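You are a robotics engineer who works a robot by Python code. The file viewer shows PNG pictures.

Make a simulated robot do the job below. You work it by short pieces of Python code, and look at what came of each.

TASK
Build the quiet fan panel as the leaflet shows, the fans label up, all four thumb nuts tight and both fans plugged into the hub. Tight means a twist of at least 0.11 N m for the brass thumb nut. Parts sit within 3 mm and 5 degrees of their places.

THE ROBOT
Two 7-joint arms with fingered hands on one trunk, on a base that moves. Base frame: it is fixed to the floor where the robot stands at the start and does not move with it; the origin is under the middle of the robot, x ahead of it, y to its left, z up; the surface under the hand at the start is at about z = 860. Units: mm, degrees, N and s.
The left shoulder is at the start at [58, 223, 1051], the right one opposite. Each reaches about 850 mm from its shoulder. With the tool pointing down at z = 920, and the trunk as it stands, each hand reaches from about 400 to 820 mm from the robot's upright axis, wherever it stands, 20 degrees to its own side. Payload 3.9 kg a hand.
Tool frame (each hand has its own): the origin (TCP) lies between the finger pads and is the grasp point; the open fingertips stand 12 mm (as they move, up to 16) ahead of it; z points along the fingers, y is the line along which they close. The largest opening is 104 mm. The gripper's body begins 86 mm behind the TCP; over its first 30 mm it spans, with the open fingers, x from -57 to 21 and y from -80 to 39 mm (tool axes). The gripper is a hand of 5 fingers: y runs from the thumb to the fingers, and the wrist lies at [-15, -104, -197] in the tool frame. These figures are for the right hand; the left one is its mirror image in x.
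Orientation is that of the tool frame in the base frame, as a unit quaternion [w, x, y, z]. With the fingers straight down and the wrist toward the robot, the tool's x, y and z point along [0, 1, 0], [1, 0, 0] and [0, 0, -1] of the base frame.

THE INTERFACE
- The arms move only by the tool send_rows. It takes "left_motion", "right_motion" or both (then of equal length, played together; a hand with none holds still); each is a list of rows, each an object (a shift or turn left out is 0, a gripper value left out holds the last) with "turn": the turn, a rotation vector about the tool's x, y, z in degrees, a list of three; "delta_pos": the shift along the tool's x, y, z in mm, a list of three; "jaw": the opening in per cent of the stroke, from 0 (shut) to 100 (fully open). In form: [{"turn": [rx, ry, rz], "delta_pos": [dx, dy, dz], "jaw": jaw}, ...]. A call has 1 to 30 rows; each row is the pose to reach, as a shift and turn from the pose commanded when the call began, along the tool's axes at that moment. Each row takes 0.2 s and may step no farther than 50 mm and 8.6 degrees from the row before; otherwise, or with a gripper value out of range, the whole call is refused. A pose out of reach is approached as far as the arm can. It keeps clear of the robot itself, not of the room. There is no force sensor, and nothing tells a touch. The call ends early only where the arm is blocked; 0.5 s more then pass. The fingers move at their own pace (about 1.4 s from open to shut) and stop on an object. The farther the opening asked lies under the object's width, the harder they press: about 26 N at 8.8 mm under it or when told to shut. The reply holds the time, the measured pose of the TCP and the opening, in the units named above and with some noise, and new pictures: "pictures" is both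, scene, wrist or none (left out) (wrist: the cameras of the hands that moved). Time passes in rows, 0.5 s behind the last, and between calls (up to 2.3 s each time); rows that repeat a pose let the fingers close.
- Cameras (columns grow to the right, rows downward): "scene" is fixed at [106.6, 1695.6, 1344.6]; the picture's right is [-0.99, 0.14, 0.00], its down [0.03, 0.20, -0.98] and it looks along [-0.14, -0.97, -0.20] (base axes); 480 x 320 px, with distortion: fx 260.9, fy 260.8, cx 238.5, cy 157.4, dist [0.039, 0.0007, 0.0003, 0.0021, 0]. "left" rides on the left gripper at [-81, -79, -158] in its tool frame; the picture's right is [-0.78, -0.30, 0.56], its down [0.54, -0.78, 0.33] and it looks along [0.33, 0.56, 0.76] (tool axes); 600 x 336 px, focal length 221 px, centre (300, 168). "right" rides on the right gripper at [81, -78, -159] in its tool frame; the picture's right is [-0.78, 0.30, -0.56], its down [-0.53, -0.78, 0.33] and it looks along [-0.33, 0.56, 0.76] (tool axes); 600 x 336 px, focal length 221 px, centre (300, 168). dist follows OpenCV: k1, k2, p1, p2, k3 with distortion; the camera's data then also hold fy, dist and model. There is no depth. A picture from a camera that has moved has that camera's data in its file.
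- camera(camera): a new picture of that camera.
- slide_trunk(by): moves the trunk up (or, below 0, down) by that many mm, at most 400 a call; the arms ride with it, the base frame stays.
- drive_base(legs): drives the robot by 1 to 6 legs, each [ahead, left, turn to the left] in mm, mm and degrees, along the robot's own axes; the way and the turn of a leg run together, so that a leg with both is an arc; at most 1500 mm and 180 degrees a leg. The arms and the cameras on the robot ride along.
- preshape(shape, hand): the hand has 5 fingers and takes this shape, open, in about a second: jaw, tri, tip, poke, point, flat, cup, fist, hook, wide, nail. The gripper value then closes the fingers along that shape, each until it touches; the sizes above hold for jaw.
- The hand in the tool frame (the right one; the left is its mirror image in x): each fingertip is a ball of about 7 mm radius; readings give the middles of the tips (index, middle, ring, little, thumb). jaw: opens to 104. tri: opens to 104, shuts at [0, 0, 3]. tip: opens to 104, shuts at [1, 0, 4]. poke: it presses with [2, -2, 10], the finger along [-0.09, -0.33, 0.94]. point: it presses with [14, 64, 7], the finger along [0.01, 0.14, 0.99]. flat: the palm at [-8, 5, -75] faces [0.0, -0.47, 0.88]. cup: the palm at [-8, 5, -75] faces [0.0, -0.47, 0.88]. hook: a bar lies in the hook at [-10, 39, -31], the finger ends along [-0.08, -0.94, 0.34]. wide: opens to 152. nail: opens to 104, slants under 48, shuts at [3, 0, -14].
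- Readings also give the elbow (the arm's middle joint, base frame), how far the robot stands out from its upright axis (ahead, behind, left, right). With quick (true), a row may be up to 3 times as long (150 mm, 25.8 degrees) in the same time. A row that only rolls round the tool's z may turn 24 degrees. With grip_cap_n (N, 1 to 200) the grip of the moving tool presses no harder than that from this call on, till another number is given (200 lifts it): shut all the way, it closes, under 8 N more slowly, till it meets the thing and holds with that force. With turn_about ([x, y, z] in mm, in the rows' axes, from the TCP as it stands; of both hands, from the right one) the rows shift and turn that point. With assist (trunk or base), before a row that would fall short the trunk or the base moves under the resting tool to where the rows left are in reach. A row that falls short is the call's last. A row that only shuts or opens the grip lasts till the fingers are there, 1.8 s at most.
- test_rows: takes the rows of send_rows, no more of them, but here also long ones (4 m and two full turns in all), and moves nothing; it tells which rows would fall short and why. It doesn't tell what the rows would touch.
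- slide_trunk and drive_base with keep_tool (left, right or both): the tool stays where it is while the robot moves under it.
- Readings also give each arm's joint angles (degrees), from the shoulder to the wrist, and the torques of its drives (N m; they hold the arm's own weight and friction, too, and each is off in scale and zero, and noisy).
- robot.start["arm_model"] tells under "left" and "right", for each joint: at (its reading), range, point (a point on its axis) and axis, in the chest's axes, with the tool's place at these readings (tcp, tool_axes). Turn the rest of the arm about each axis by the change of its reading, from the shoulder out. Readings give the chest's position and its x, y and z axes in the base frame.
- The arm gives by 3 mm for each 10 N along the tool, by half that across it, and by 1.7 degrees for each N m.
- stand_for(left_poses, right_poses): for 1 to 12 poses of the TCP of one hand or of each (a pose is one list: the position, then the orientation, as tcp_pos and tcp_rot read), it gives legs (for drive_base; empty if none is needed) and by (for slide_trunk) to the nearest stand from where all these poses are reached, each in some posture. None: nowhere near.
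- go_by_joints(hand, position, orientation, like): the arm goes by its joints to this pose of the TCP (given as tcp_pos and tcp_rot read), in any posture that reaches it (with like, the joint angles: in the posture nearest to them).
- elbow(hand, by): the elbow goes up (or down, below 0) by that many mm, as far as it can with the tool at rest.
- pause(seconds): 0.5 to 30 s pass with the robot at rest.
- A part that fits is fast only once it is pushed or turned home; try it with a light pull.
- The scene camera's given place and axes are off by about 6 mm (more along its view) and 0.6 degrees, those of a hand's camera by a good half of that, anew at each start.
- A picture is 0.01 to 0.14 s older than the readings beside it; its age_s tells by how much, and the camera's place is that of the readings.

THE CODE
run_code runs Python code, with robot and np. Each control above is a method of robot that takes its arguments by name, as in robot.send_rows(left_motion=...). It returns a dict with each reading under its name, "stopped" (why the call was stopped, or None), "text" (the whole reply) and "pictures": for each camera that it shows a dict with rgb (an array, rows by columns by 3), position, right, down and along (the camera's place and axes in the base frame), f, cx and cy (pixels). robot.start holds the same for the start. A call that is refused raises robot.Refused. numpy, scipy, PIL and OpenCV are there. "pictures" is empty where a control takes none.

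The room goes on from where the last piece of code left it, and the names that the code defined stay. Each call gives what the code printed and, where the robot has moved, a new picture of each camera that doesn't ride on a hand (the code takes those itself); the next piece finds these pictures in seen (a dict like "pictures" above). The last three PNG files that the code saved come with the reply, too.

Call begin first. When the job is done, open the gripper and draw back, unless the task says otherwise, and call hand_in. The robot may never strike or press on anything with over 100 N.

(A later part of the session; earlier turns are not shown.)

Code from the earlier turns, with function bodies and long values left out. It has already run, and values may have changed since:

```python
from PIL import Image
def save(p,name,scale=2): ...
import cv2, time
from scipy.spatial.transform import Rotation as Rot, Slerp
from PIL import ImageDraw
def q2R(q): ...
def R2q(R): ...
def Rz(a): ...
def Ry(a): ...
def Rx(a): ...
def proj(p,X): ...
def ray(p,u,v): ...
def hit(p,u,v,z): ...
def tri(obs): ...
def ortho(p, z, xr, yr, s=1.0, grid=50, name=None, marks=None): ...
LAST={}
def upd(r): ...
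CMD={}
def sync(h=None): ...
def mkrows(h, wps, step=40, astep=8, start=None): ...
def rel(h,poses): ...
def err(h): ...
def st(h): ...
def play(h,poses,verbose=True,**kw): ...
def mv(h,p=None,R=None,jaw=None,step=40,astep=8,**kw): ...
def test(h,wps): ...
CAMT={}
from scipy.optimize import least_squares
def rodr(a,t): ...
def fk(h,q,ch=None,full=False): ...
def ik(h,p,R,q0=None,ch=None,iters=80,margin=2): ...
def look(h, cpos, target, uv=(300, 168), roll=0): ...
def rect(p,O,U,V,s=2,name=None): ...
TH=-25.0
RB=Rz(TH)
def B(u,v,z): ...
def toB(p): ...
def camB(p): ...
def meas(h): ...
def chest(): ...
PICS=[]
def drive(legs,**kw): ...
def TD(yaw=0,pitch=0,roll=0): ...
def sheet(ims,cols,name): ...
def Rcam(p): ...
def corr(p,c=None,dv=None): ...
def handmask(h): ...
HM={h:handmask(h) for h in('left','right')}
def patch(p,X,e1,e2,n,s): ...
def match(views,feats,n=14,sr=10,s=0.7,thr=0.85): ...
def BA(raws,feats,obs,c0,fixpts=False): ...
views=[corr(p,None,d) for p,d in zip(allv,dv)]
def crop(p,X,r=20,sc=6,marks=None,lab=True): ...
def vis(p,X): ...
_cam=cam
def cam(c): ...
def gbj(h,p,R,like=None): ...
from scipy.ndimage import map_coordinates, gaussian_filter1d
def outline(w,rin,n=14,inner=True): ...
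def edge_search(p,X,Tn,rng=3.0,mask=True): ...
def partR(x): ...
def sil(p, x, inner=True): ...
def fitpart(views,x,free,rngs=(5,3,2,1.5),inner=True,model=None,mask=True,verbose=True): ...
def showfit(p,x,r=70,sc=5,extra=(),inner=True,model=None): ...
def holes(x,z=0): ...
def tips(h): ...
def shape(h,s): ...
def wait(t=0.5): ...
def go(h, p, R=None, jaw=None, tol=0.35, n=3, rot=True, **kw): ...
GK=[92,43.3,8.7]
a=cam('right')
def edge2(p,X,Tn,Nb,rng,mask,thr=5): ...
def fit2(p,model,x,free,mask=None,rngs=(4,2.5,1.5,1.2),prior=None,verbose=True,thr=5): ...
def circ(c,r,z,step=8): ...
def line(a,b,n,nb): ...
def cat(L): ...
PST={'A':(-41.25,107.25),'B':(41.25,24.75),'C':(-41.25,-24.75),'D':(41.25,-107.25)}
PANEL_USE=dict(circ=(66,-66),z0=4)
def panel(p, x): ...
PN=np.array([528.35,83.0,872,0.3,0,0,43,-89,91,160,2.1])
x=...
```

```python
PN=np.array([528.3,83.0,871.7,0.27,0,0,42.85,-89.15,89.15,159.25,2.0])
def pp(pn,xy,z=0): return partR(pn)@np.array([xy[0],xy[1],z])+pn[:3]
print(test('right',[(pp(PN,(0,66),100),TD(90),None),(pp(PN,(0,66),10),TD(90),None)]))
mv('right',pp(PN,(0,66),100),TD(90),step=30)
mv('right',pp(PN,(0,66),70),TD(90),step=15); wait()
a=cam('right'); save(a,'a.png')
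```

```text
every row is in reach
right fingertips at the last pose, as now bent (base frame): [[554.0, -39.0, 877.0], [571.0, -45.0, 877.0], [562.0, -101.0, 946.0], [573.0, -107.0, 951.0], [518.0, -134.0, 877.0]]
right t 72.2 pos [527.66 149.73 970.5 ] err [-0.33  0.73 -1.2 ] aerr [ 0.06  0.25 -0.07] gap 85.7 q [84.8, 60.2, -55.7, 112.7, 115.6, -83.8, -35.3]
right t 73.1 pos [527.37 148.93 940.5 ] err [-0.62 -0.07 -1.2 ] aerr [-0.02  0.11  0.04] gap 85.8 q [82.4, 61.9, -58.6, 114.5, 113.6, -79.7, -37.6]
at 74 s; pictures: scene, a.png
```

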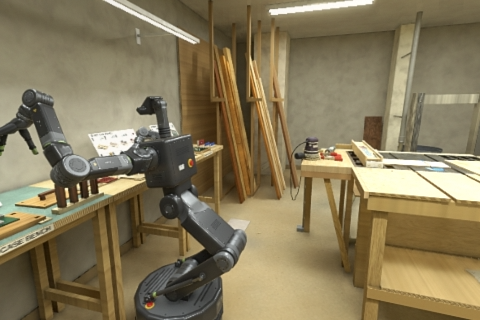

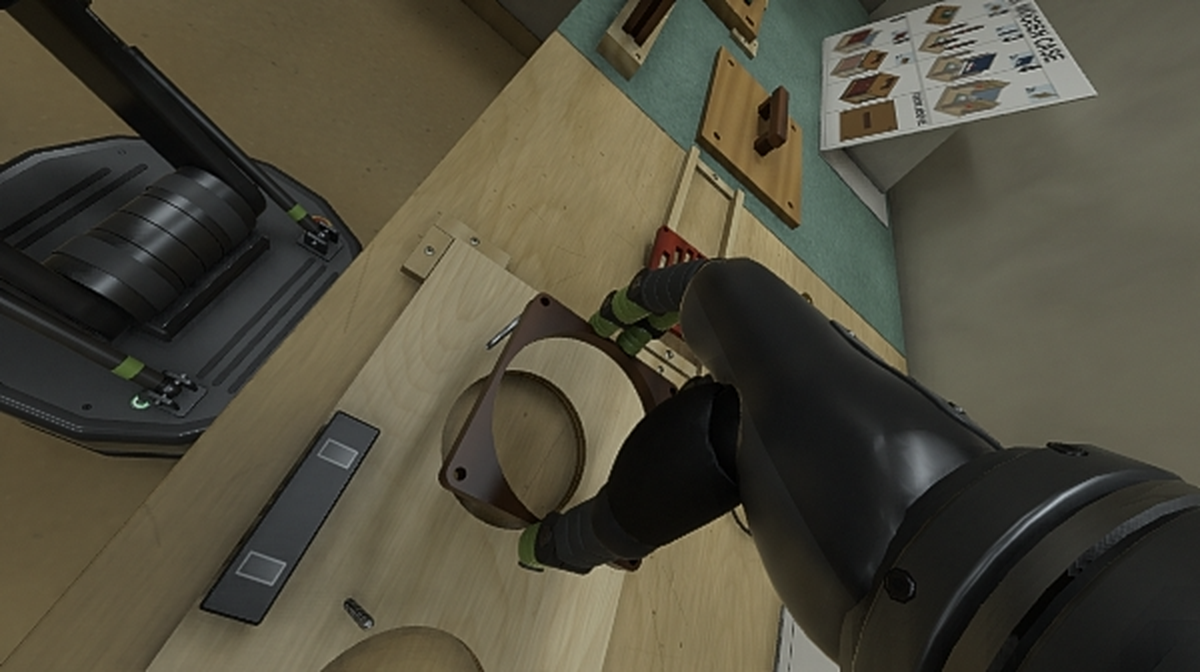

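```python
def polymask(polys,base=None):
    m=np.ones((336,600),np.uint8) if base is None else base.copy()
    for P in polys: cv2.fillPoly(m,[np.round(np.array(P)).astype(np.int32)],0)
    return m
HG=polymask([[(291,162),(298,146),(317,132),(352,125),(387,125),(500,212),(600,232),(600,336),(415,336),(368,256),(345,266),(322,280),(295,291),(260,289),(255,272),(258,258),(277,250),(297,238),(302,220),(320,203),(342,186),(338,174),(320,182),(304,173)]])
def gasket(p,x):
    X,T=sil(p,x); P,N=outline(x[6],x[7]); R=partR(x)
    L=[(X,T,np.c_[N,0*N[:,0]]@R.T)]
    for s in((-1,1),(1,-1),(1,1),(-1,-1)):
        Xh,Th,Nh=circ(np.array(s)*41.25,2.5,0,45); L.append((Xh@R.T+x[:3],Th@R.T,Nh@R.T))
    return cat(L)
def partmask(p,x,base,ring=True,grow=3):
    R=partR(x); m=np.zeros((336,600),np.uint8)
    C=np.array([[a*46,b*46,z] for a in(-1,1) for b in(-1,1) for z in(0,-x[8])])@R.T+x[:3]
    cv2.fillConvexPoly(m,cv2.convexHull(np.round(proj(p,C)).astype(np.int32)),1)
    if ring:
        ms=[]
        for z in(0,-x[8]):
            k=np.zeros_like(m); cv2.fillPoly(k,[np.round(proj(p,circ((0,0),x[7],z)[0]@R.T+x[:3])).astype(np.int32)],1); ms.append(k)
        m[(ms[0]&ms[1])>0]=0
    m=cv2.dilate(m,np.ones((2*grow+1,2*grow+1),np.uint8)); return base*(1-m)
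def pose2x(Xp,Rp,dims):
    e=Rot.from_matrix(Rp).as_euler('ZYX',degrees=True); return np.r_[Xp,e[0],e[2],e[1],dims]
def inhand(p,x):
    tp,tR=p['tool']; return tR.T@(x[:3]-tp),tR.T@partR(x)
def fromhand(p,ih,dims):
    tp,tR=p['tool']; return pose2x(tp+tR@ih[0],tR@ih[1],dims)
def overlay(p,sets,X,r=110,sc=5,name=None):
    u,v=proj(p,X); u0,v0=int(u)-r,max(min(int(v)-r,336-2*r),0)
    im=Image.fromarray(p['rgb']).crop((u0,v0,u0+2*r,v0+2*r)).resize((2*r*sc,2*r*sc),Image.BICUBIC); d=ImageDraw.Draw(im)
    for P,col in sets:
        for a,b in (proj(p,P)-[u0,v0])*sc: d.ellipse([a-1.3,b-1.3,a+1.3,b+1.3],fill=col)
    if name: im.save(name)
    return im
def align(a,ih,dims,side,model,ring=True,name='a.png',hm=None,extra=None,pmodel=None,prior=(2,2,1,1,1,1)):
    hm=HG if hm is None else hm; pmodel=pmodel or panel
    x=fit2(a,model,fromhand(a,ih,dims),[0,1,2,3,4,5],hm,prior=prior); ok1=fit2.ok
    m=partmask(a,x,hm,ring)
    if extra is not None:
        for y in extra: m=partmask(a,y,m,False,2)
    pn=fit2(a,pmodel,PN,[0,1,2,3],m,prior=[3,3,0.5,.3]); ok2=fit2.ok
    S=np.array([pp(pn,(-41.25,side*66+41.25),50.6),pp(pn,(41.25,side*66-41.25),50.6)])
    H=holes(x,-x[8]); H=np.array([H[np.argmin(np.linalg.norm(H[:,:2]-s[:2],axis=1))] for s in S])
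    d=H-S; dy=np.degrees(np.arctan2(*(H[1]-H[0])[1::-1])-np.arctan2(*(S[1]-S[0])[1::-1]))
    print('hole-stud',d[0],d[1],'mean',d.mean(0),'dyaw %.2f'%dy,'tilt',x[4:6])
    if name: overlay(a,[(model(a,x)[0][ok1],(255,0,0)),(pmodel(a,pn)[0][ok2],(0,0,255))],x[:3]+[-20,0,0],name=name)
    return x,pn,d.mean(0),dy
IH=inhand(PICS[16],x)
x,pn,d,dy=align(a,IH,GK,1,gasket); IH=inhand(a,x); print(IH[0])
```

```text
fit [ 568.09 -212.84  912.76    0.45   -0.05    0.22   92.     43.3     8.7 ] n 6 med 0.0 sd [2. 2. 1. 1. 1. 1.]
fit [527.62  83.62 871.11   0.38   0.     0.    42.85 -89.15  89.15 159.25   2.  ] n 77 med 0.069 sd [0.08 0.04 0.25 0.06]
hole-stud [  40.83 -362.52  -17.53] [  40.28 -279.92  -17.85] mean [  40.56 -321.22  -17.69] dyaw 45.07 tilt [-0.05  0.22]
[ -39.22 -361.9    26.5 ]
at 74 s; pictures: a.png
```

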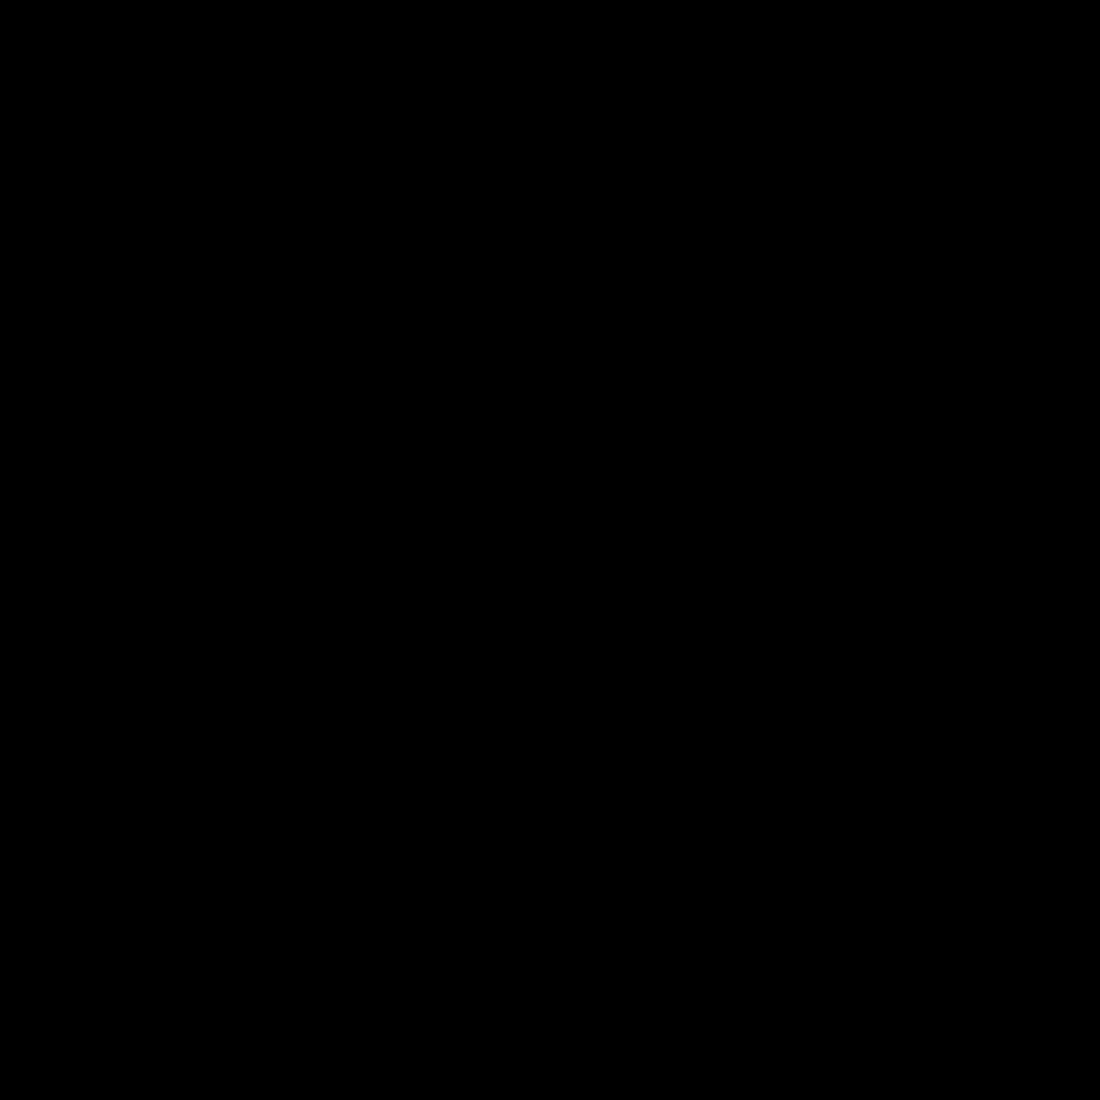

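```python
IH=inhand(PICS[16],np.array([488.82,446.37,897.97,0.4,-0.58,0.97]+GK))
x,pn,d,dy=align(a,IH,GK,1,gasket); IH=inhand(a,x); print(IH[0])
```

```text
fit [528.02 149.11 939.07  -0.05  -0.73   1.45  92.    43.3    8.7 ] n 67 med 0.101 sd [0.13 0.23 0.54 0.15 0.31 0.26]
fit [527.64  83.6  870.94   0.4    0.     0.    42.85 -89.15  89.15 159.25   2.  ] n 97 med 0.052 sd [0.07 0.04 0.14 0.05]
hole-stud [ 0.94 -0.28  9.36] [ 0.3  -0.92  8.32] mean [ 0.62 -0.6   8.84] dyaw -0.44 tilt [-0.73  1.45]
[0.65 0.13 0.83]
at 74 s; pictures: a.png
```

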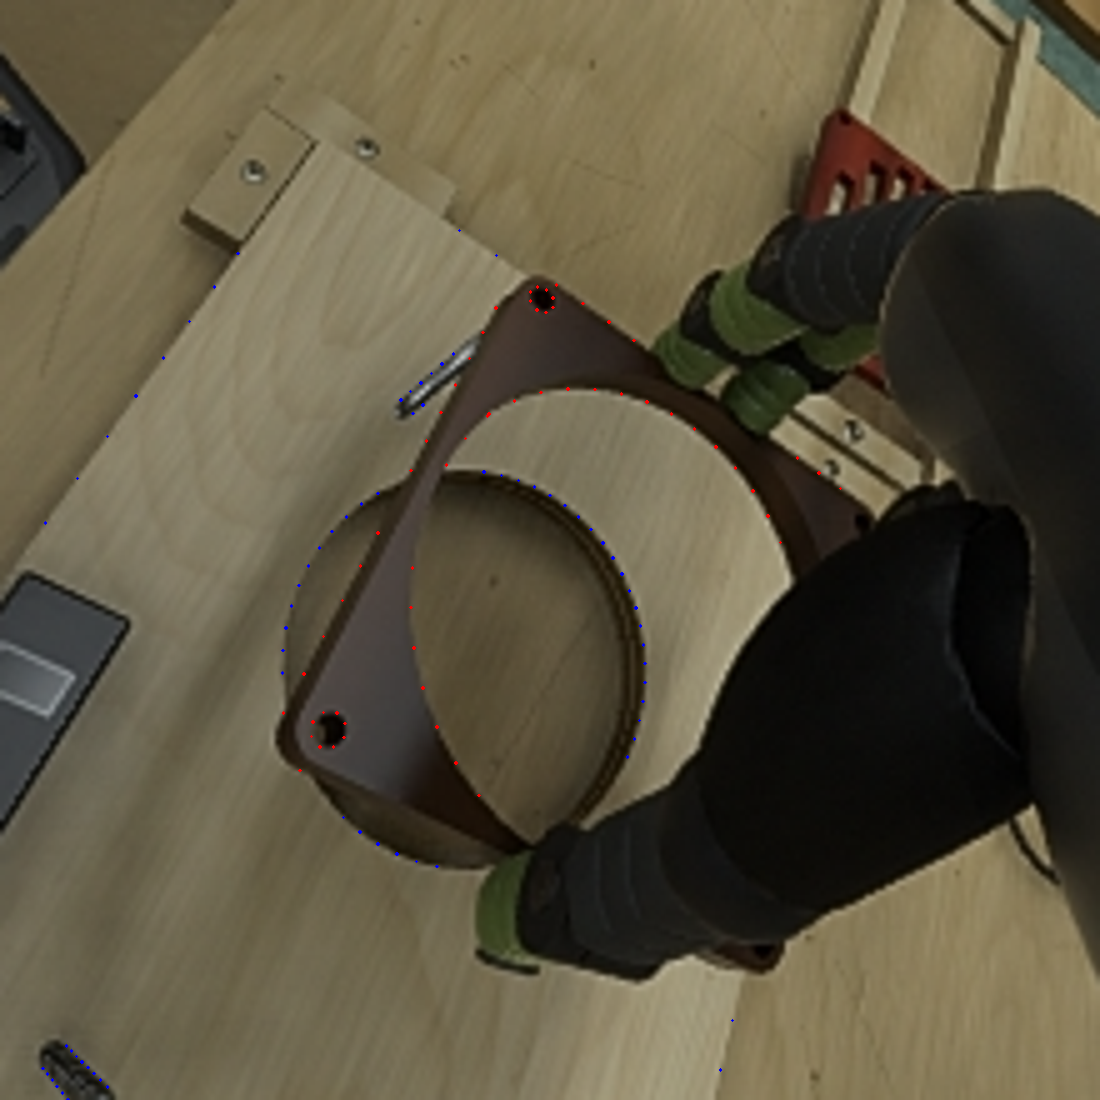

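```python
def correct(h,x,d,dy,dz,gain=1.0,tg=1.0):
    # move the held part so that holes are over the studs and dz above their tops
    Rc=Rz(-dy*gain)@Rz(x[3])@Rx(-x[4]*tg)@Ry(-x[5]*tg)@Rz(-x[3])
    c=x[:3]-partR(x)@np.array([0,0,x[8]]); pm=meas(h)[0]
    sh=np.array([-d[0]*gain,-d[1]*gain,dz-d[2]])+(Rc@(pm-c)-(pm-c))
    mv(h,CMD[h][0]+sh,Rc@CMD[h][1],step=4)
correct('right',x,d,dy,3); wait()
for i in range(3):
    a=cam('right'); x,pn,d,dy=align(a,IH,GK,1,gasket); IH=inhand(a,x)
    if np.linalg.norm(d[:2])<0.3 and abs(dy)<0.25: break
    if i<2: correct('right',x,d,dy,2.5,0.9,0.5); wait()
```

```text
right t 74.7 pos [527.28 150.54 934.4 ] err [ 0.15  1.06 -1.48] aerr [0.12 0.23 0.08] gap 85.8 q [80.9, 62.9, -58.3, 115.4, 113.2, -77.8, -39.4]
fit [527.95 149.05 932.68   0.61   0.02   0.21  92.    43.3    8.7 ] n 70 med 0.088 sd [0.13 0.18 0.48 0.15 0.31 0.27]
fit [529.14  83.   869.94   0.37   0.     0.    42.85 -89.15  89.15 159.25   2.  ] n 88 med 0.069 sd [0.07 0.04 0.13 0.05]
hole-stud [-0.97 -0.12  3.6 ] [-0.62  0.23  3.27] mean [-0.8   0.05  3.43] dyaw 0.24 tilt [0.02 0.21]
right t 75.5 pos [527.92 149.41 933.9 ] err [ 0.09 -0.04 -1.05] aerr [0.13 0.34 0.3 ] gap 85.8 q [80.9, 62.9, -58.4, 115.3, 113.2, -77.8, -39.5]
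fit [527.64 148.44 935.43   0.49  -0.86  -0.09  92.    43.3    8.7 ] n 67 med 0.102 sd [0.1  0.16 0.3  0.12 0.19 0.3 ]
fit [528.66  83.46 871.39   0.41   0.     0.    42.85 -89.15  89.15 159.25   2.  ] n 89 med 0.066 sd [0.06 0.04 0.13 0.05]
hole-stud [-0.59 -1.21  4.06] [-0.47 -1.08  5.41] mean [-0.53 -1.14  4.73] dyaw 0.09 tilt [-0.86 -0.09]
right t 76.5 pos [526.77 149.75 932.  ] err [-1.54 -0.67 -0.72] aerr [-0.08 -0.13 -0.09] gap 85.8 q [80.6, 63.1, -58.3, 115.8, 112.6, -77.0, -39.1]
fit [528.38 148.74 932.95   0.14  -0.88  -0.24  92.    43.3    8.7 ] n 67 med 0.092 sd [0.1  0.15 0.27 0.11 0.19 0.28]
fit [528.91  83.16 869.92   0.45   0.     0.    42.85 -89.15  89.15 159.25   2.  ] n 91 med 0.056 sd [0.07 0.04 0.13 0.05]
hole-stud [ 0.25 -0.32  2.93] [-0.2  -0.77  4.54] mean [ 0.02 -0.55  3.73] dyaw -0.31 tilt [-0.88 -0.24]
at 77 s; pictures: scene, a.png
```

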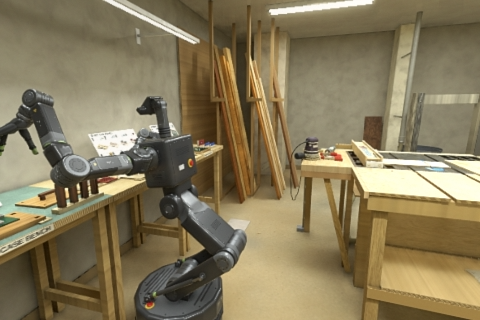

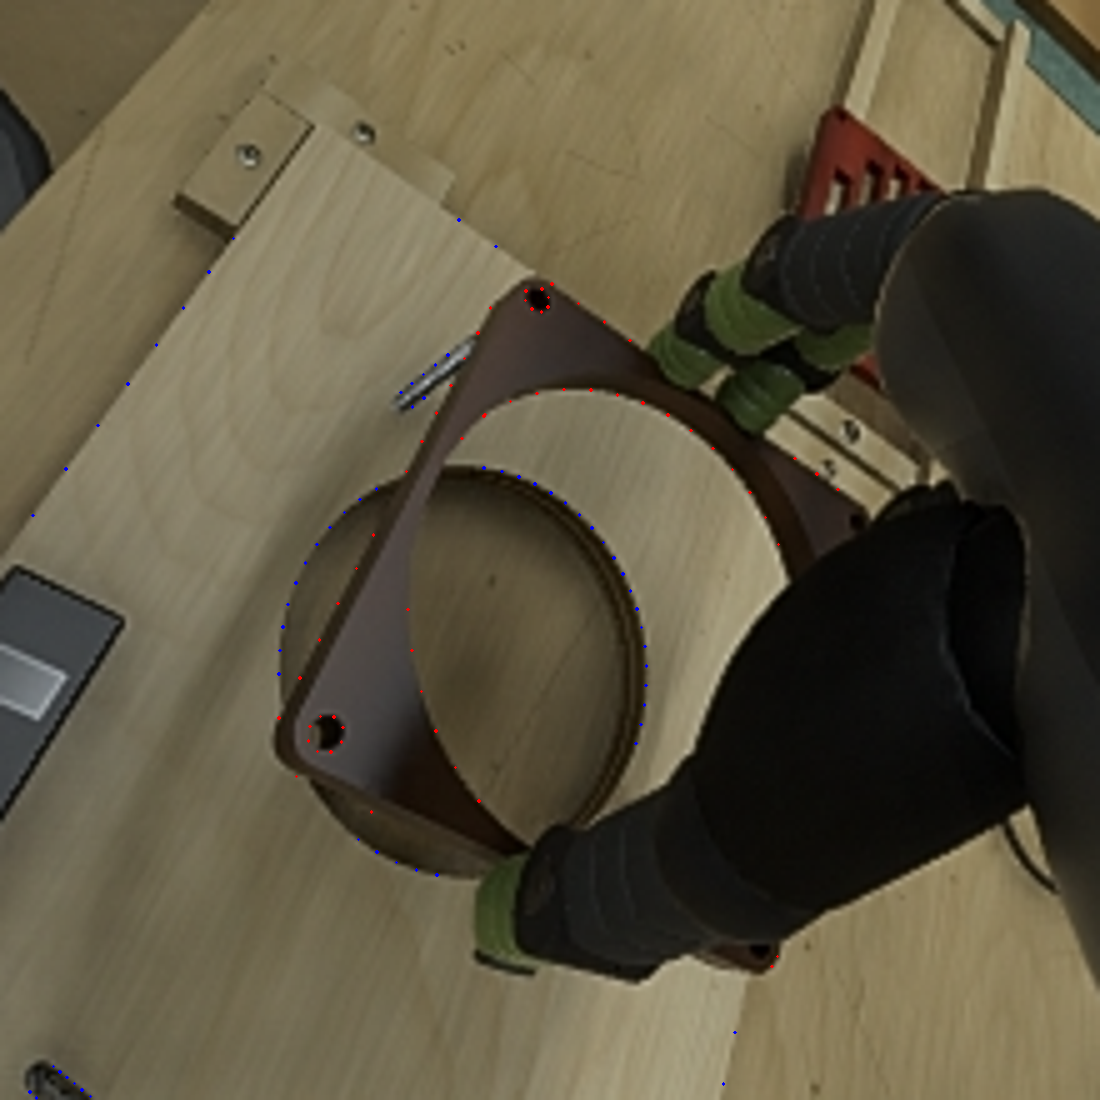

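```python
def rmv(h,d,R=None,**kw): return mv(h,CMD[h][0]+np.array(d,float),R,**kw)
rmv('right',[0,0.2,-7],step=1.5); wait()
a=cam('right'); x,pn,d,dy=align(a,IH,GK,1,gasket); print(IH[0],inhand(a,x)[0])
```

```text
right t 78.3 pos [527.91 150.62 925.2 ] err [-0.4  -0.   -0.52] aerr [ 0.23  0.06 -0.09] gap 85.6 q [79.4, 63.4, -58.6, 115.9, 112.3, -76.1, -39.9]
fit [527.57 148.34 926.34   0.18  -0.51  -0.46  92.    43.3    8.7 ] n 63 med 0.103 sd [0.09 0.14 0.24 0.11 0.19 0.25]
fit [528.37  82.93 871.2    0.45   0.     0.    42.85 -89.15  89.15 159.25   2.  ] n 81 med 0.057 sd [0.07 0.03 0.13 0.05]
hole-stud [-0.02 -0.47 -4.86] [-0.41 -0.86 -3.46] mean [-0.22 -0.66 -4.16] dyaw -0.27 tilt [-0.51 -0.46]
[-1.7  -0.86 -1.12] [ 0.4  -2.28 -1.2 ]
at 79 s; pictures: scene, a.png
```

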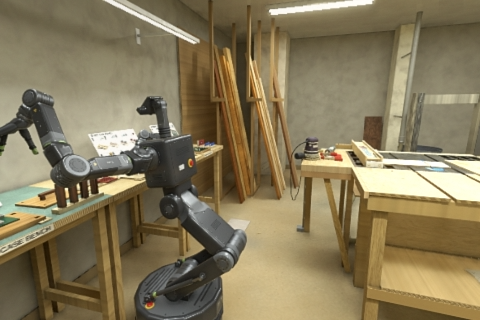

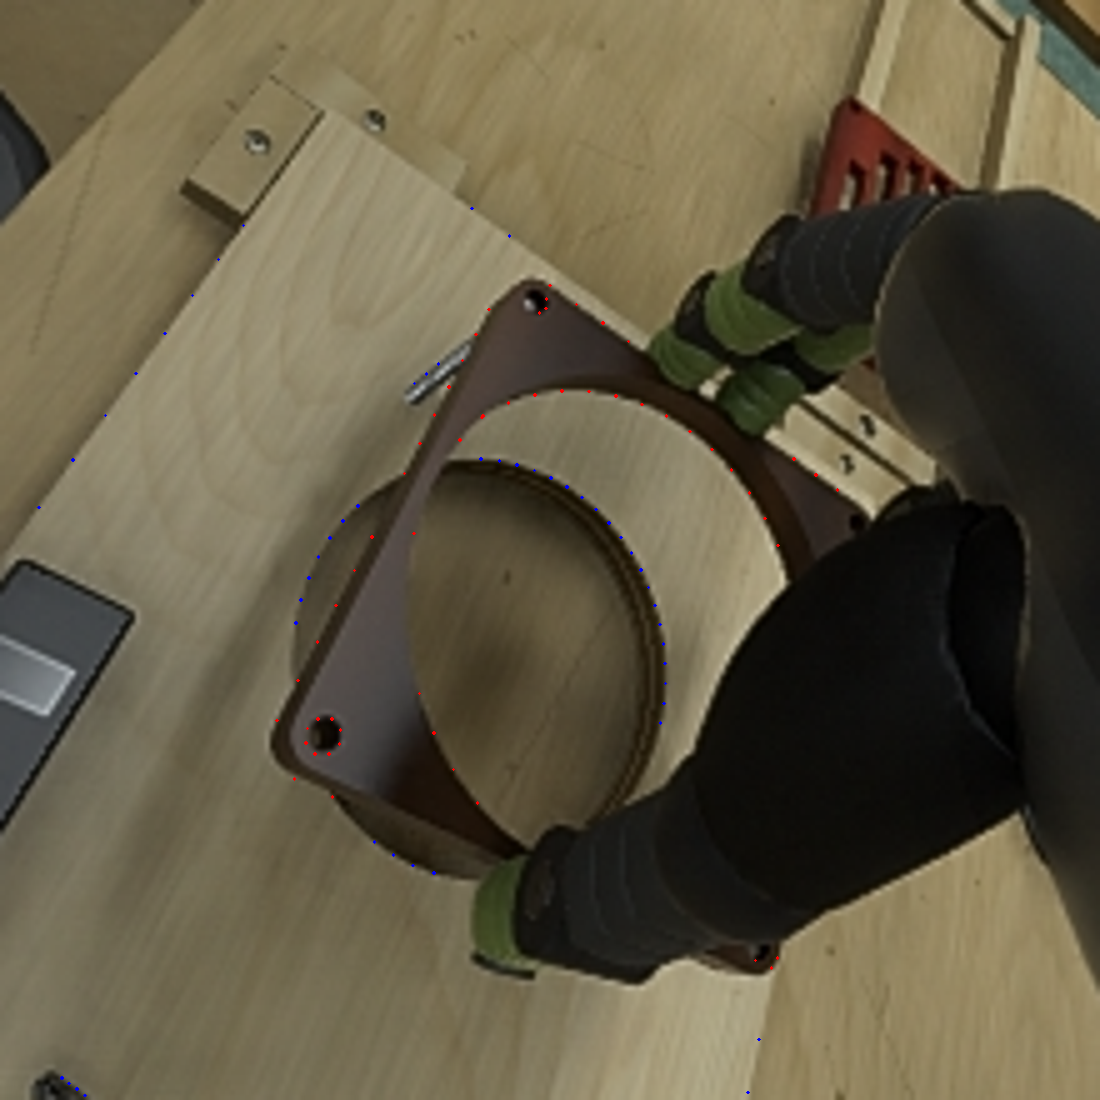

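```python
rmv('right',[0,0,-20],step=4)
for i in range(6):
    wait(); print(LAST['time_s'],err('right')[0])
rmv('right',[0,0,-21],step=4); wait(); st('right')
a=cam('right'); save(a,'a.png')
```

```text
right t 80.2 pos [527.82 150.57 904.4 ] err [-0.49 -0.05 -1.32] aerr [ 0.23  0.06 -0.09] gap 85.5 q [76.8, 63.8, -59.3, 116.3, 110.6, -74.0, -41.3]
80.7 [-0.49 -0.05 -1.22]
81.2 [-0.49 -0.05 -1.12]
81.7 [-0.49 -0.05 -1.22]
82.2 [-0.44  0.09 -1.12]
82.7 [-0.53  0.27 -1.12]
83.2 [-0.53  0.27 -1.22]
right t 84.9 pos [526.52 150.74 885.2 ] err [-1.78  0.12  0.48] aerr [ 0.14 -0.08 -0.09] gap 86.5 q [74.1, 64.1, -60.2, 116.6, 108.9, -71.7, -42.9]
right t 85.4 pos [526.3  150.75 884.9 ] err [-2.01  0.13  0.18] aerr [ 0.14 -0.08 -0.09] gap 86.6 q [74.1, 64.1, -60.2, 116.7, 108.8, -71.7, -42.8]
at 85 s; pictures: scene, a.png
```

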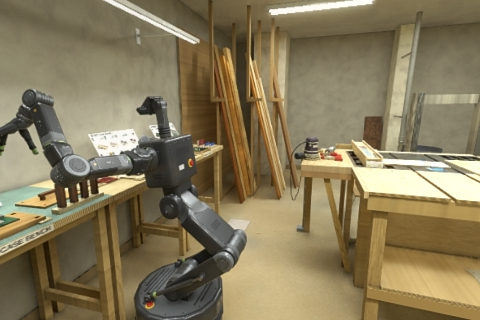

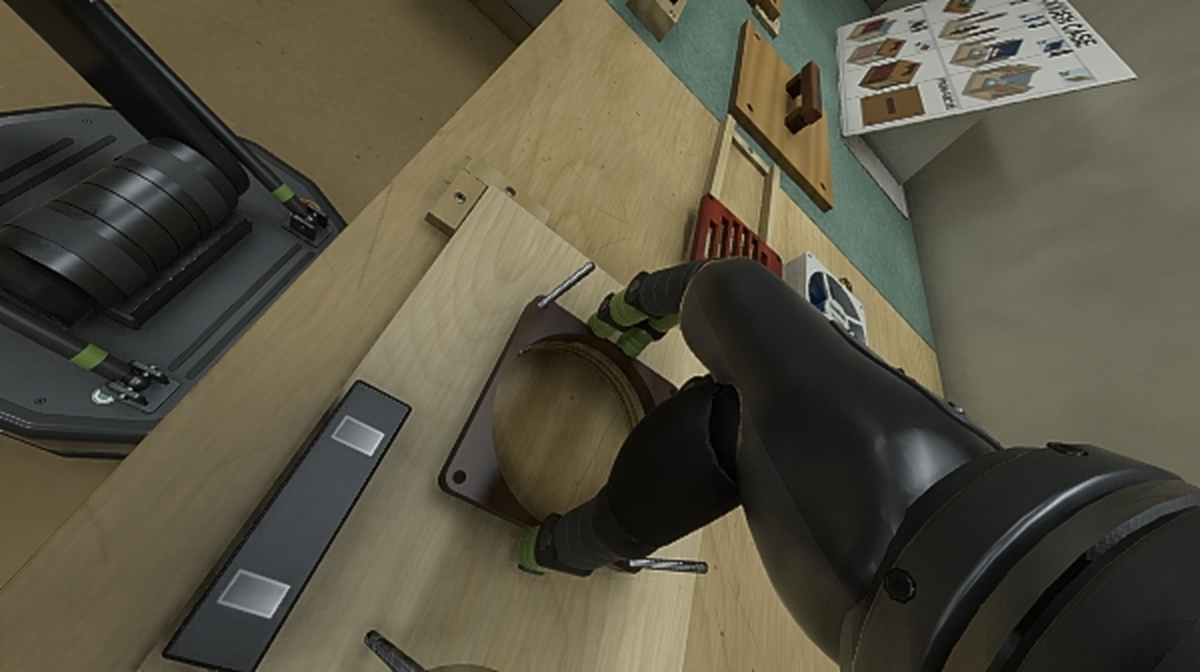

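```python
rmv('right',[0,0,-1.5]); mv('right',jaw=100); rmv('right',[0,0,70],step=15); rmv('right',[20,-20,30])
a=cam('right'); save(a,'a.png')
x=fit2(a,gasket,[528,149,880.4,0.3,0,0]+GK,[0,1,2,3,4,5]); pn=fit2(a,panel,PN,[0,1,2,3],partmask(a,x,HM['right'],False)); print(x[:3]-pp(pn,(0,66)))
for p in PICS[2:]:
    if p['cam']=='right':
        r=p.get('raw',p); tp,tR=p['tool']; print(p['id'],tR.T@(r['position']-tp),Rot.from_matrix(tR.T@Rcam(r)@CAMT['right'][1].T).as_rotvec(degrees=True))
```

```text
right t 85.9 pos [527.85 151.69 882.7 ] err [-0.46  1.07 -0.52] aerr [ 0.14 -0.08 -0.09] gap 86.5 q [74.0, 64.0, -60.3, 116.6, 108.7, -71.7, -42.8]
right t 87.5 pos [526.01 151.38 881.4 ] err [-2.3   0.76 -1.82] aerr [ 0.14 -0.08 -0.09] gap 100.0 q [73.8, 64.2, -60.3, 116.6, 108.7, -71.5, -43.0]
right t 89.2 pos [526.37 151.78 951.5 ] err [-1.93  1.16 -1.72] aerr [ 0.14 -0.08 -0.09] gap 99.9 q [81.5, 62.0, -55.7, 115.0, 113.9, -79.6, -37.5]
right t 90.5 pos [547.72 132.49 980.8 ] err [-0.58  1.87 -2.42] aerr [ 0.14 -0.08 -0.09] gap 99.9 q [86.1, 60.9, -55.5, 108.0, 116.9, -84.8, -40.5]
fit [529.04 149.79 883.05   0.18  -0.45  -0.17  92.    43.3    8.7 ] n 111 med 0.072 sd [0.09 0.11 0.36 0.11 0.28 0.27]
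fit [529.14  83.39 872.44   0.32   0.     0.    42.85 -89.15  89.15 159.25   2.  ] n 86 med 0.058 sd [0.05 0.05 0.16 0.03]
[ 0.28  0.4  10.61]
2 [  82.85  -76.84 -159.4 ] [0.13 0.07 0.05]
3 [  82.24  -77.19 -159.68] [ 0.12  0.15 -0.01]
4 [  82.42  -76.47 -161.42] [ 0.23 -0.02 -0.04]
5 [  82.49  -80.29 -159.7 ] [-0.1  -0.07 -0.12]
6 [  81.49  -80.96 -159.43] [ 0.02  0.05 -0.08]
7 [  81.75  -78.23 -159.33] [ 0.05 -0.01  0.18]
8 [  82.02  -76.74 -159.87] [-0.02 -0.04 -0.01]
9 [  80.28  -79.13 -159.23] [ 0.15 -0.11 -0.24]
10 [  80.97  -78.66 -158.15] [ 0.18  0.13 -0.01]
11 [  82.17  -78.99 -158.23] [ 0.13  0.   -0.02]
12 [  81.4   -77.35 -159.15] [ 0.16 -0.07 -0.  ]
13 [  81.06  -78.86 -158.06] [-0.02  0.09  0.08]
14 [  80.48  -75.4  -159.46] [0.16 0.15 0.07]
15 [  81.94  -76.71 -158.11] [ 0.07 -0.01 -0.04]
16 [  82.63  -75.93 -159.31] [ 0.05 -0.03 -0.09]
17 [  82.89  -76.54 -159.52] [ 0.18 -0.06  0.02]
18 [  80.02  -77.18 -157.41] [ 0.03  0.07 -0.04]
19 [  81.85  -77.12 -159.55] [ 0.05 -0.01 -0.06]
20 [  79.91  -76.62 -159.01] [ 0.19 -0.   -0.08]
21 [  82.32  -77.87 -158.86] [ 0.13 -0.15 -0.06]
22 [  80.15  -76.28 -158.85] [ 0.08  0.13 -0.04]
23 [  80.22  -78.61 -160.6 ] [0.01 0.09 0.01]
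at 91 s; pictures: scene, a.png
```

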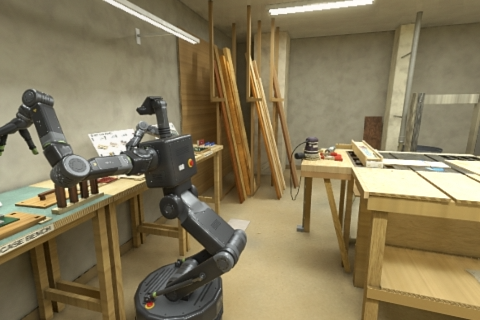

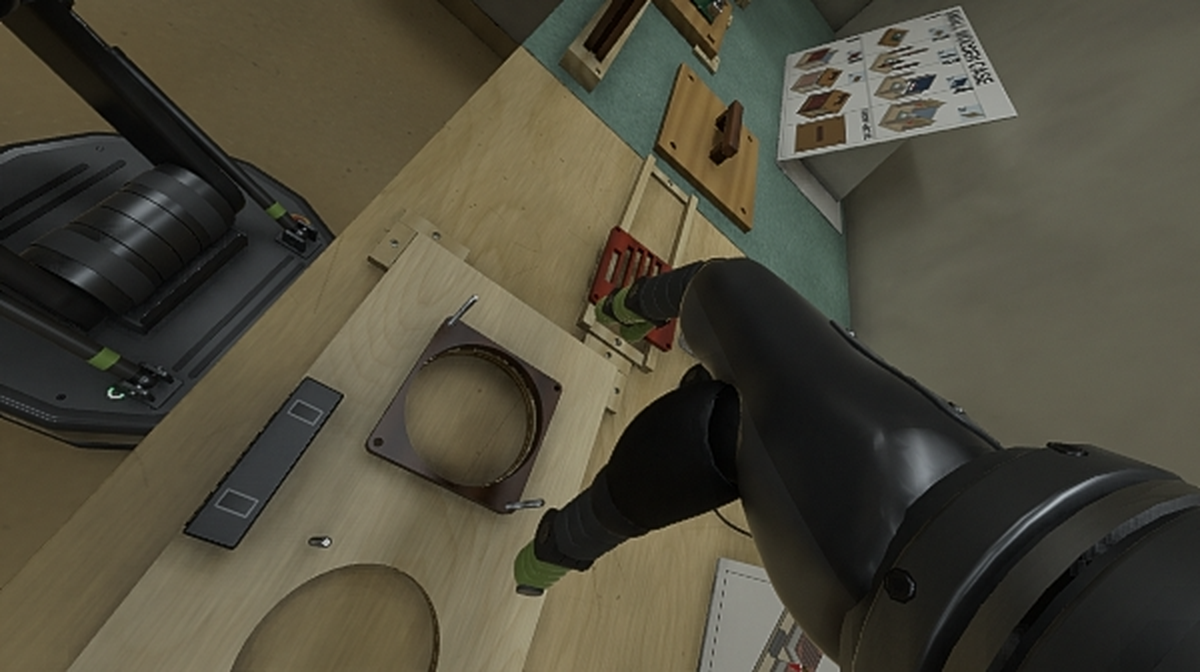

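```python
rp=[p.get('raw',p) for p in PICS if p['cam']=='right']
CT={'right':(np.mean([p['tool'][1].T@(p['position']-p['tool'][0]) for p in rp],0),Rot.from_matrix([p['tool'][1].T@Rcam(p) for p in rp]).mean().as_matrix())}
CT['left']=(CT['right'][0]*[-1,1,1],np.diag([-1,1,1])@CT['right'][1]@np.diag([-1,1,1]))
print(CT, CAMT['left'])
def toolfromcam(p):
    r=p.get('raw',p); t,R=CT[r['cam']]; Rt=Rcam(r)@R.T; return r['position']-Rt@t,Rt
def cam(c,sy=False,v=False):
    p=_cam(c)
    if c=='scene': return p
    p['toolread']=p['tool']; p['tool']=toolfromcam(p); q=corr(p); PICS[q['id']]=q
    if v: print('pic',q['id'],'tool',q['tool'][0],'-cmd',q['tool'][0]-CMD[c][0],Rot.from_matrix(q['tool'][1]@CMD[c][1].T).as_rotvec(degrees=True))
    if sy: CMD[c]=(q['tool'][0].copy(),q['tool'][1].copy())
    return q
cam('right',sy=True,v=True)
for d in ([0,0,40],[30,0,0],[0,60,0],[0,1,0],[0,-1,0],[1,0,0]):
    rmv('right',d,verbose=False); cam('right',v=True)
```

```text
{'right': (array([  81.49,  -77.69, -159.17]), array([[-0.78, -0.54, -0.33],
       [ 0.3 , -0.78,  0.56],
       [-0.56,  0.33,  0.76]])), 'left': (array([ -81.49,  -77.69, -159.17]), array([[-0.78,  0.54,  0.33],
       [-0.3 , -0.78,  0.56],
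       [ 0.56,  0.33,  0.76]]))} (array([ -82.82,  -78.22, -158.37]), array([[-0.77,  0.54,  0.34],
       [-0.3 , -0.78,  0.56],
       [ 0.56,  0.33,  0.76]]))
pic 24 tool [548.79 131.72 982.25] -cmd [ 0.48  1.1  -0.97] [ 0.22 -0.01 -0.11]
pic 25 tool [ 547.7   132.5  1020.73] -cmd [-1.09  0.78 -1.52] [0.03 0.11 0.03]
pic 26 tool [ 577.03  132.96 1021.74] -cmd [-1.76  1.25 -0.51] [0.09 0.09 0.09]
pic 27 tool [ 578.6   191.8  1021.59] -cmd [-0.2   0.08 -0.66] [ 0.04  0.08 -0.07]
pic 28 tool [ 577.12  193.85 1022.42] -cmd [-1.67  1.13  0.17] [ 0.02  0.17 -0.06]
pic 29 tool [ 577.98  191.72 1021.68] -cmd [-0.82  0.   -0.58] [ 0.    0.12 -0.  ]
pic 30 tool [ 579.77  193.4  1022.58] -cmd [-0.02  1.68  0.33] [0.13 0.04 0.03]
at 95 s; pictures: scene
```

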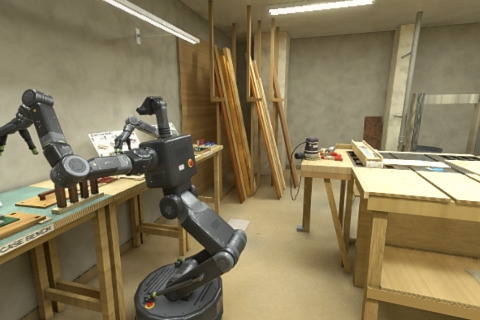

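```python
gl=np.array([528,149,880.7,0.3,0,0]+GK)
c=PICS[24]['tool'][0].copy()
for i,d in zip(range(24,31),([0,0,0],[0,0,40],[30,0,0],[0,60,0],[0,1,0],[0,-1,0],[1,0,0])):
    c=c+d; a=PICS[i]
    pn=fit2(a,panel,PN,[0,1,2,3],partmask(a,gl,HM['right'],False),verbose=False)
    print(i,'panel shift',pn[:4]-PN[:4],'true-cmd',a['tool'][0]-(pn[:3]-PN[:3])-c,'read-cmd',a['toolread'][0]-c)
```

```text
24 panel shift [0.84 0.39 0.73 0.06] true-cmd [-0.84 -0.39 -0.73] read-cmd [-1.07  0.78 -1.45]
25 panel shift [-0.57  0.51 -1.02  0.09] true-cmd [-0.52  0.27 -0.5 ] read-cmd [-0.3  -0.63 -0.95]
26 panel shift [-0.54  0.76 -0.06  0.13] true-cmd [-1.22  0.49 -0.45] read-cmd [-2.24  1.42  0.05]
27 panel shift [ 0.41 -0.53 -0.51  0.01] true-cmd [-0.61  0.61 -0.15] read-cmd [-2.13  1.05 -0.75]
28 panel shift [-1.38  0.09  0.27  0.01] true-cmd [-0.29  1.04 -0.1 ] read-cmd [-1.31  0.66 -0.45]
29 panel shift [ 0.22 -0.62 -0.88  0.11] true-cmd [-1.04  0.62  0.3 ] read-cmd [-1.35  0.09 -0.85]
30 panel shift [ 0.75  1.25 -0.32  0.1 ] true-cmd [-0.78  0.43  0.65] read-cmd [-1.63  0.43 -0.15]
at 95 s; pictures: none, as the robot has not moved
```

```python
CMD['right']=(CMD['right'][0]+[-0.75,0.45,-0.15],CMD['right'][1])
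def pose7(p,R): return [float(x) for x in RB@np.array(p,float)]+R2q(RB@R)
def basepose():
    x,y,h=LAST['robot x, y, heading']; b=toB([x,y,0]); return b[0],b[1],h-TH
def chest_at(u,v,hd,dz=0):
    cp,cR=chest(); b=basepose(); Rr=Rz(hd-b[2]); return Rr@(cp-[b[0],b[1],0])+[u,v,dz],Rr@cR
print(basepose(),chest(),LAST['stands out'],LAST['trunk travel left (down, up)'])
print(robot.stand_for(right_poses=[pose7([873,341,872],TD(47)),pose7([873,341,950],TD(47))])['text'])
for b in [(130,341,0),(130,341,20),(170,300,20),(170,250,20),(130,250,30),(200,250,0)]:
    print(b,[ (lambda r:(r[0].round(),round(r[1],1)))(ik('right',np.array(p,float),R,[90,10,-70,60,84,-60,0],chest_at(*b))) for p,R in [([873,341,872],TD(47)),([528,17,885],TD(90))]])
# base outline and bench legs from the scene camera
ps=cam('scene'); save(ps,'a.png',3)
```

```text
(np.float64(130.20433962652385), np.float64(341.1939476931278), -0.3000000000000007) (array([ 140.81,  341.17, 1077.7 ]), array([[ 0.99,  0.  ,  0.14],
       [-0.  ,  1.  ,  0.  ],
       [-0.14, -0.  ,  0.99]])) [511.0, 417.0, 611.0, 532.0] [-196.0, 195.0]
legs: [[75.0, -75.0, 0.0], [0.0, 0.0, 30.0]]
by: 0.0
(130, 341, 0) [(array([ 96., -10., -67.,   4.,  89., -59., -39.]), np.float64(16.3)), (array([ 71.,  77., -57., 104., 119., -82., -65.]), np.float64(0.0))]
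(130, 341, 20) [(array([ 88.,  36., -70.,  58.,  80., -61.,  -8.]), np.float64(0.0)), (array([ 73., 115., -73., 114., 134., -70., -79.]), np.float64(0.0))]
(170, 300, 20) [(array([ 88.,  36., -72.,  69.,  76., -61.,   5.]), np.float64(0.0)), (array([ 75., 119., -74., 127., 132., -65., -72.]), np.float64(0.0))]
(170, 250, 20) [(array([ 89.,  29., -74.,  64.,  74., -60.,   7.]), np.float64(0.0)), (array([ 73., 114., -71., 133., 127., -59., -61.]), np.float64(0.1))]
(130, 250, 30) [(array([ 88.,  41., -71.,  64.,  76., -60.,   4.]), np.float64(0.0)), (array([ 79., 125., -79., 129., 130., -62., -67.]), np.float64(0.1))]
(200, 250, 0) [(array([ 92.,  -4., -75.,  39.,  78., -59.,  -7.]), np.float64(0.0)), (array([ 71.,  80., -59., 127., 115., -70., -47.]), np.float64(0.0))]
at 95 s; pictures: scene, a.png
```

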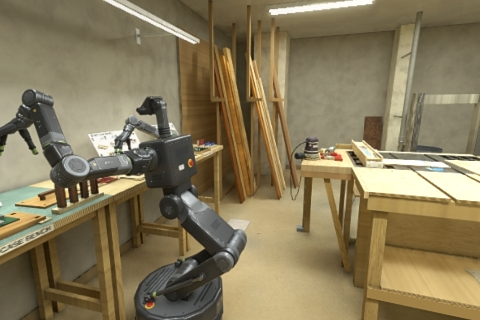

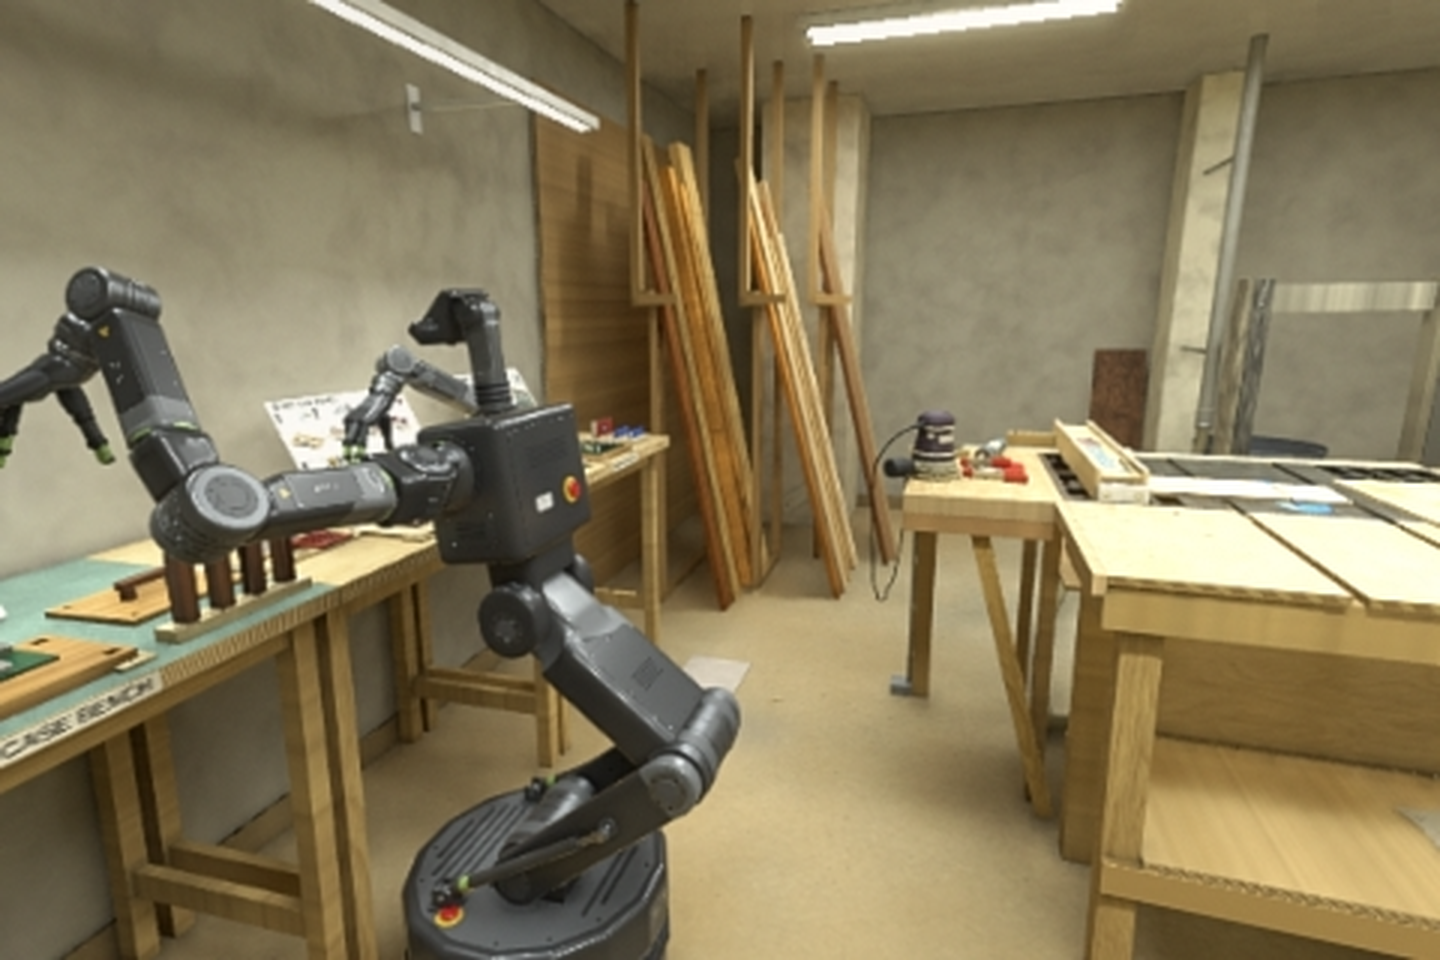

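```python
def goto_base(u,v,hd):
    b=basepose(); d=Rz(-b[2])@np.array([u-b[0],v-b[1],0]); legs=[]
    if np.linalg.norm(d)>5: legs.append([float(d[0]),float(d[1]),0.0])
    if abs(hd-b[2])>1: legs.append([0.0,0.0,float(hd-b[2])])
    drive(legs); print(basepose(),'elbows',toB(LAST['left_elbow']),toB(LAST['right_elbow']))
def resync(h,n=3):
    # average readings over a few tiny moves to get the commanded pose
    E=[];A=[]
    for i in range(n):
        rmv(h,[0,0,2 if i%2==0 else -2],verbose=False); a=cam(h); PICS.pop()
        for p,R in (a['tool'],a['toolread']): E.append(p-CMD[h][0]); A.append(Rot.from_matrix(R@CMD[h][1].T).as_rotvec())
    CMD[h]=(CMD[h][0]+np.mean(E,0),Rot.from_rotvec(np.mean(A,0)).as_matrix()@CMD[h][1]); print('resync',np.mean(E,0),np.degrees(np.mean(A,0)))
print(toB(LAST['left_elbow']))
mv('right',[600,250,1020],TD(50))
goto_base(145,320,18)
mv('right',[860,335,960],TD(47)); resync('right')
a=cam('right',v=True); save(a,'a.png')
g2=fit2(a,gasket,[872.4,341.2,869,47,0,0]+GK,[0,1,2,3]); print(toB(LAST['right_elbow']))
```

```text
[ 213.66  890.31 1104.4 ]
right t 96.8 pos [ 599.01  251.08 1019.8 ] err [-0.99  1.08 -0.2 ] aerr [-0.   -0.    0.07] gap 99.9 q [100.0, 43.1, -65.7, 110.5, 89.2, -78.3, 18.6]
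base None [266.9, 229.5, -6.9] [144.9  320.79   0.  ]
(np.float64(144.90265729059135), np.float64(320.79445118350384), 18.1) elbows [  51.12  870.46 1103.  ] [ 568.26   -0.27 1092.  ]
right t 101.4 pos [859.37 337.29 959.3 ] err [-0.63  2.29 -0.7 ] aerr [ 0.    0.   -0.08] gap 99.9 q [95.9, 33.7, -68.8, 63.3, 79.9, -70.0, -1.1]
resync [-1.15  0.49 -0.54] [ 0.    0.01 -0.11]
pic 32 tool [858.67 335.59 961.28] -cmd [-0.18  0.09 -0.18] [-0.01  0.07 -0.04]
fit [872.79 340.73 869.91  46.81   0.     0.    92.    43.3    8.7 ] n 114 med 0.076 sd [0.1  0.05 0.23 0.12]
[ 584.5    52.21 1071.8 ]
at 103 s; pictures: scene, a.png
```

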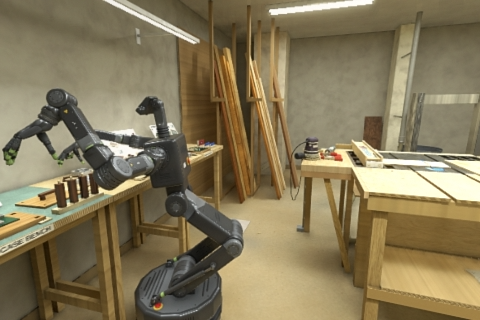

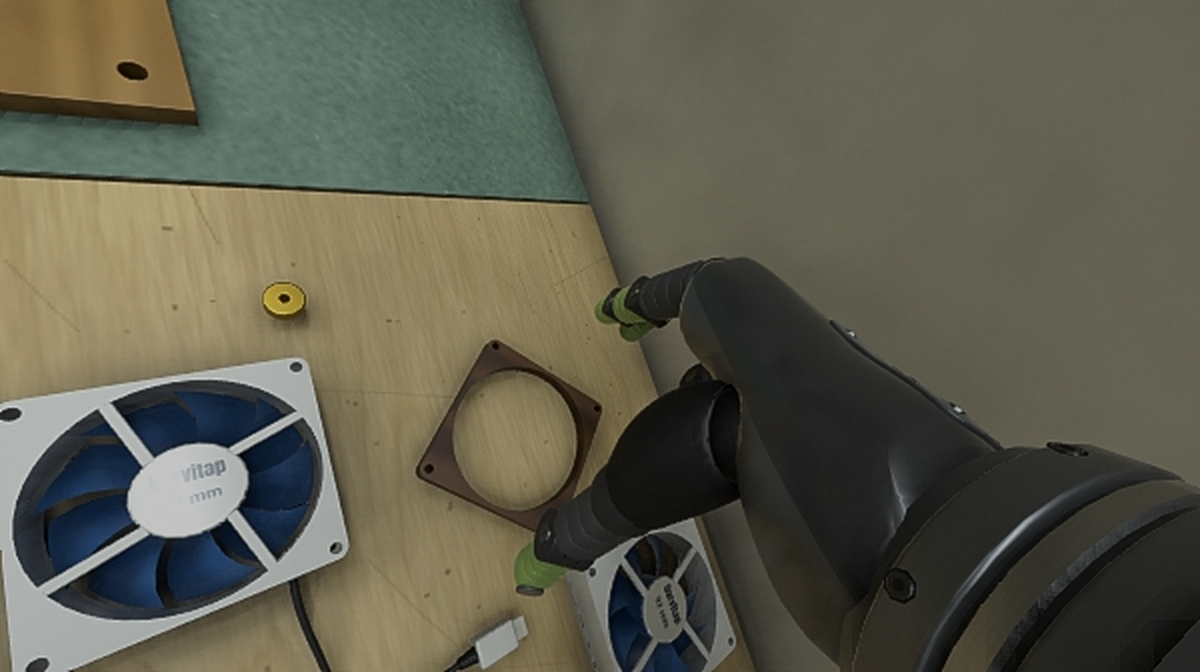

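```python
mv('right',[872.7,341,900],TD(46.9),step=20)
mv('right',[872.7,341,872.2],step=7)
mv('right',jaw=0,grip_cap_n=12); wait(); print(LAST['right_finger_gap'],LAST['right_fingertips'])
rmv('right',[0,0,28],step=7)
a=cam('right',v=True)
x=fit2(a,gasket,[872.7,341,897.5,47,0,0]+GK,[0,1,2,3,4,5],HG); IH=inhand(a,x); print(IH[0])
overlay(a,[(gasket(a,x)[0][fit2.ok],(255,0,0))],x[:3],name='a.png')
```

```text
right t 104.6 pos [873.16 340.85 900.4 ] err [ 0.46 -0.15  0.4 ] aerr [ 0.1  -0.13  0.12] gap 99.9 q [90.8, 32.2, -70.5, 59.7, 79.2, -63.5, -3.8]
right t 105.8 pos [873.52 340.79 871.7 ] err [ 0.82 -0.21 -0.5 ] aerr [ 0.1  -0.13  0.12] gap 99.9 q [88.0, 32.3, -70.6, 60.0, 78.1, -60.9, -4.0]
right t 107.0 pos [873.42 340.53 871.8 ] err [ 0.72 -0.47 -0.4 ] aerr [ 0.1  -0.13  0.12] gap 90.3 q [88.0, 32.4, -70.6, 60.0, 78.1, -60.9, -4.0]
88.7 [[8.7, 49.5, 4.0], [-7.4, 49.7, 4.6], [-26.0, -6.9, -61.2], [-35.8, -8.0, -66.6], [-1.7, -52.0, 3.3]]
right t 108.7 pos [871.08 341.75 900.  ] err [-1.62  0.75 -0.2 ] aerr [ 0.1  -0.13  0.12] gap 87.9 q [90.4, 32.2, -69.6, 60.1, 78.5, -63.9, -3.6]
pic 33 tool [871.21 341.53 900.08] -cmd [-1.49  0.53 -0.12] [0.07 0.03 0.04]
fit [871.48 341.18 898.    47.01   0.68   0.06  92.    43.3    8.7 ] n 66 med 0.096 sd [0.2  0.08 0.51 0.13 0.3  0.34]
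[-0.44 -0.06  2.08]
at 109 s; pictures: scene, a.png
```

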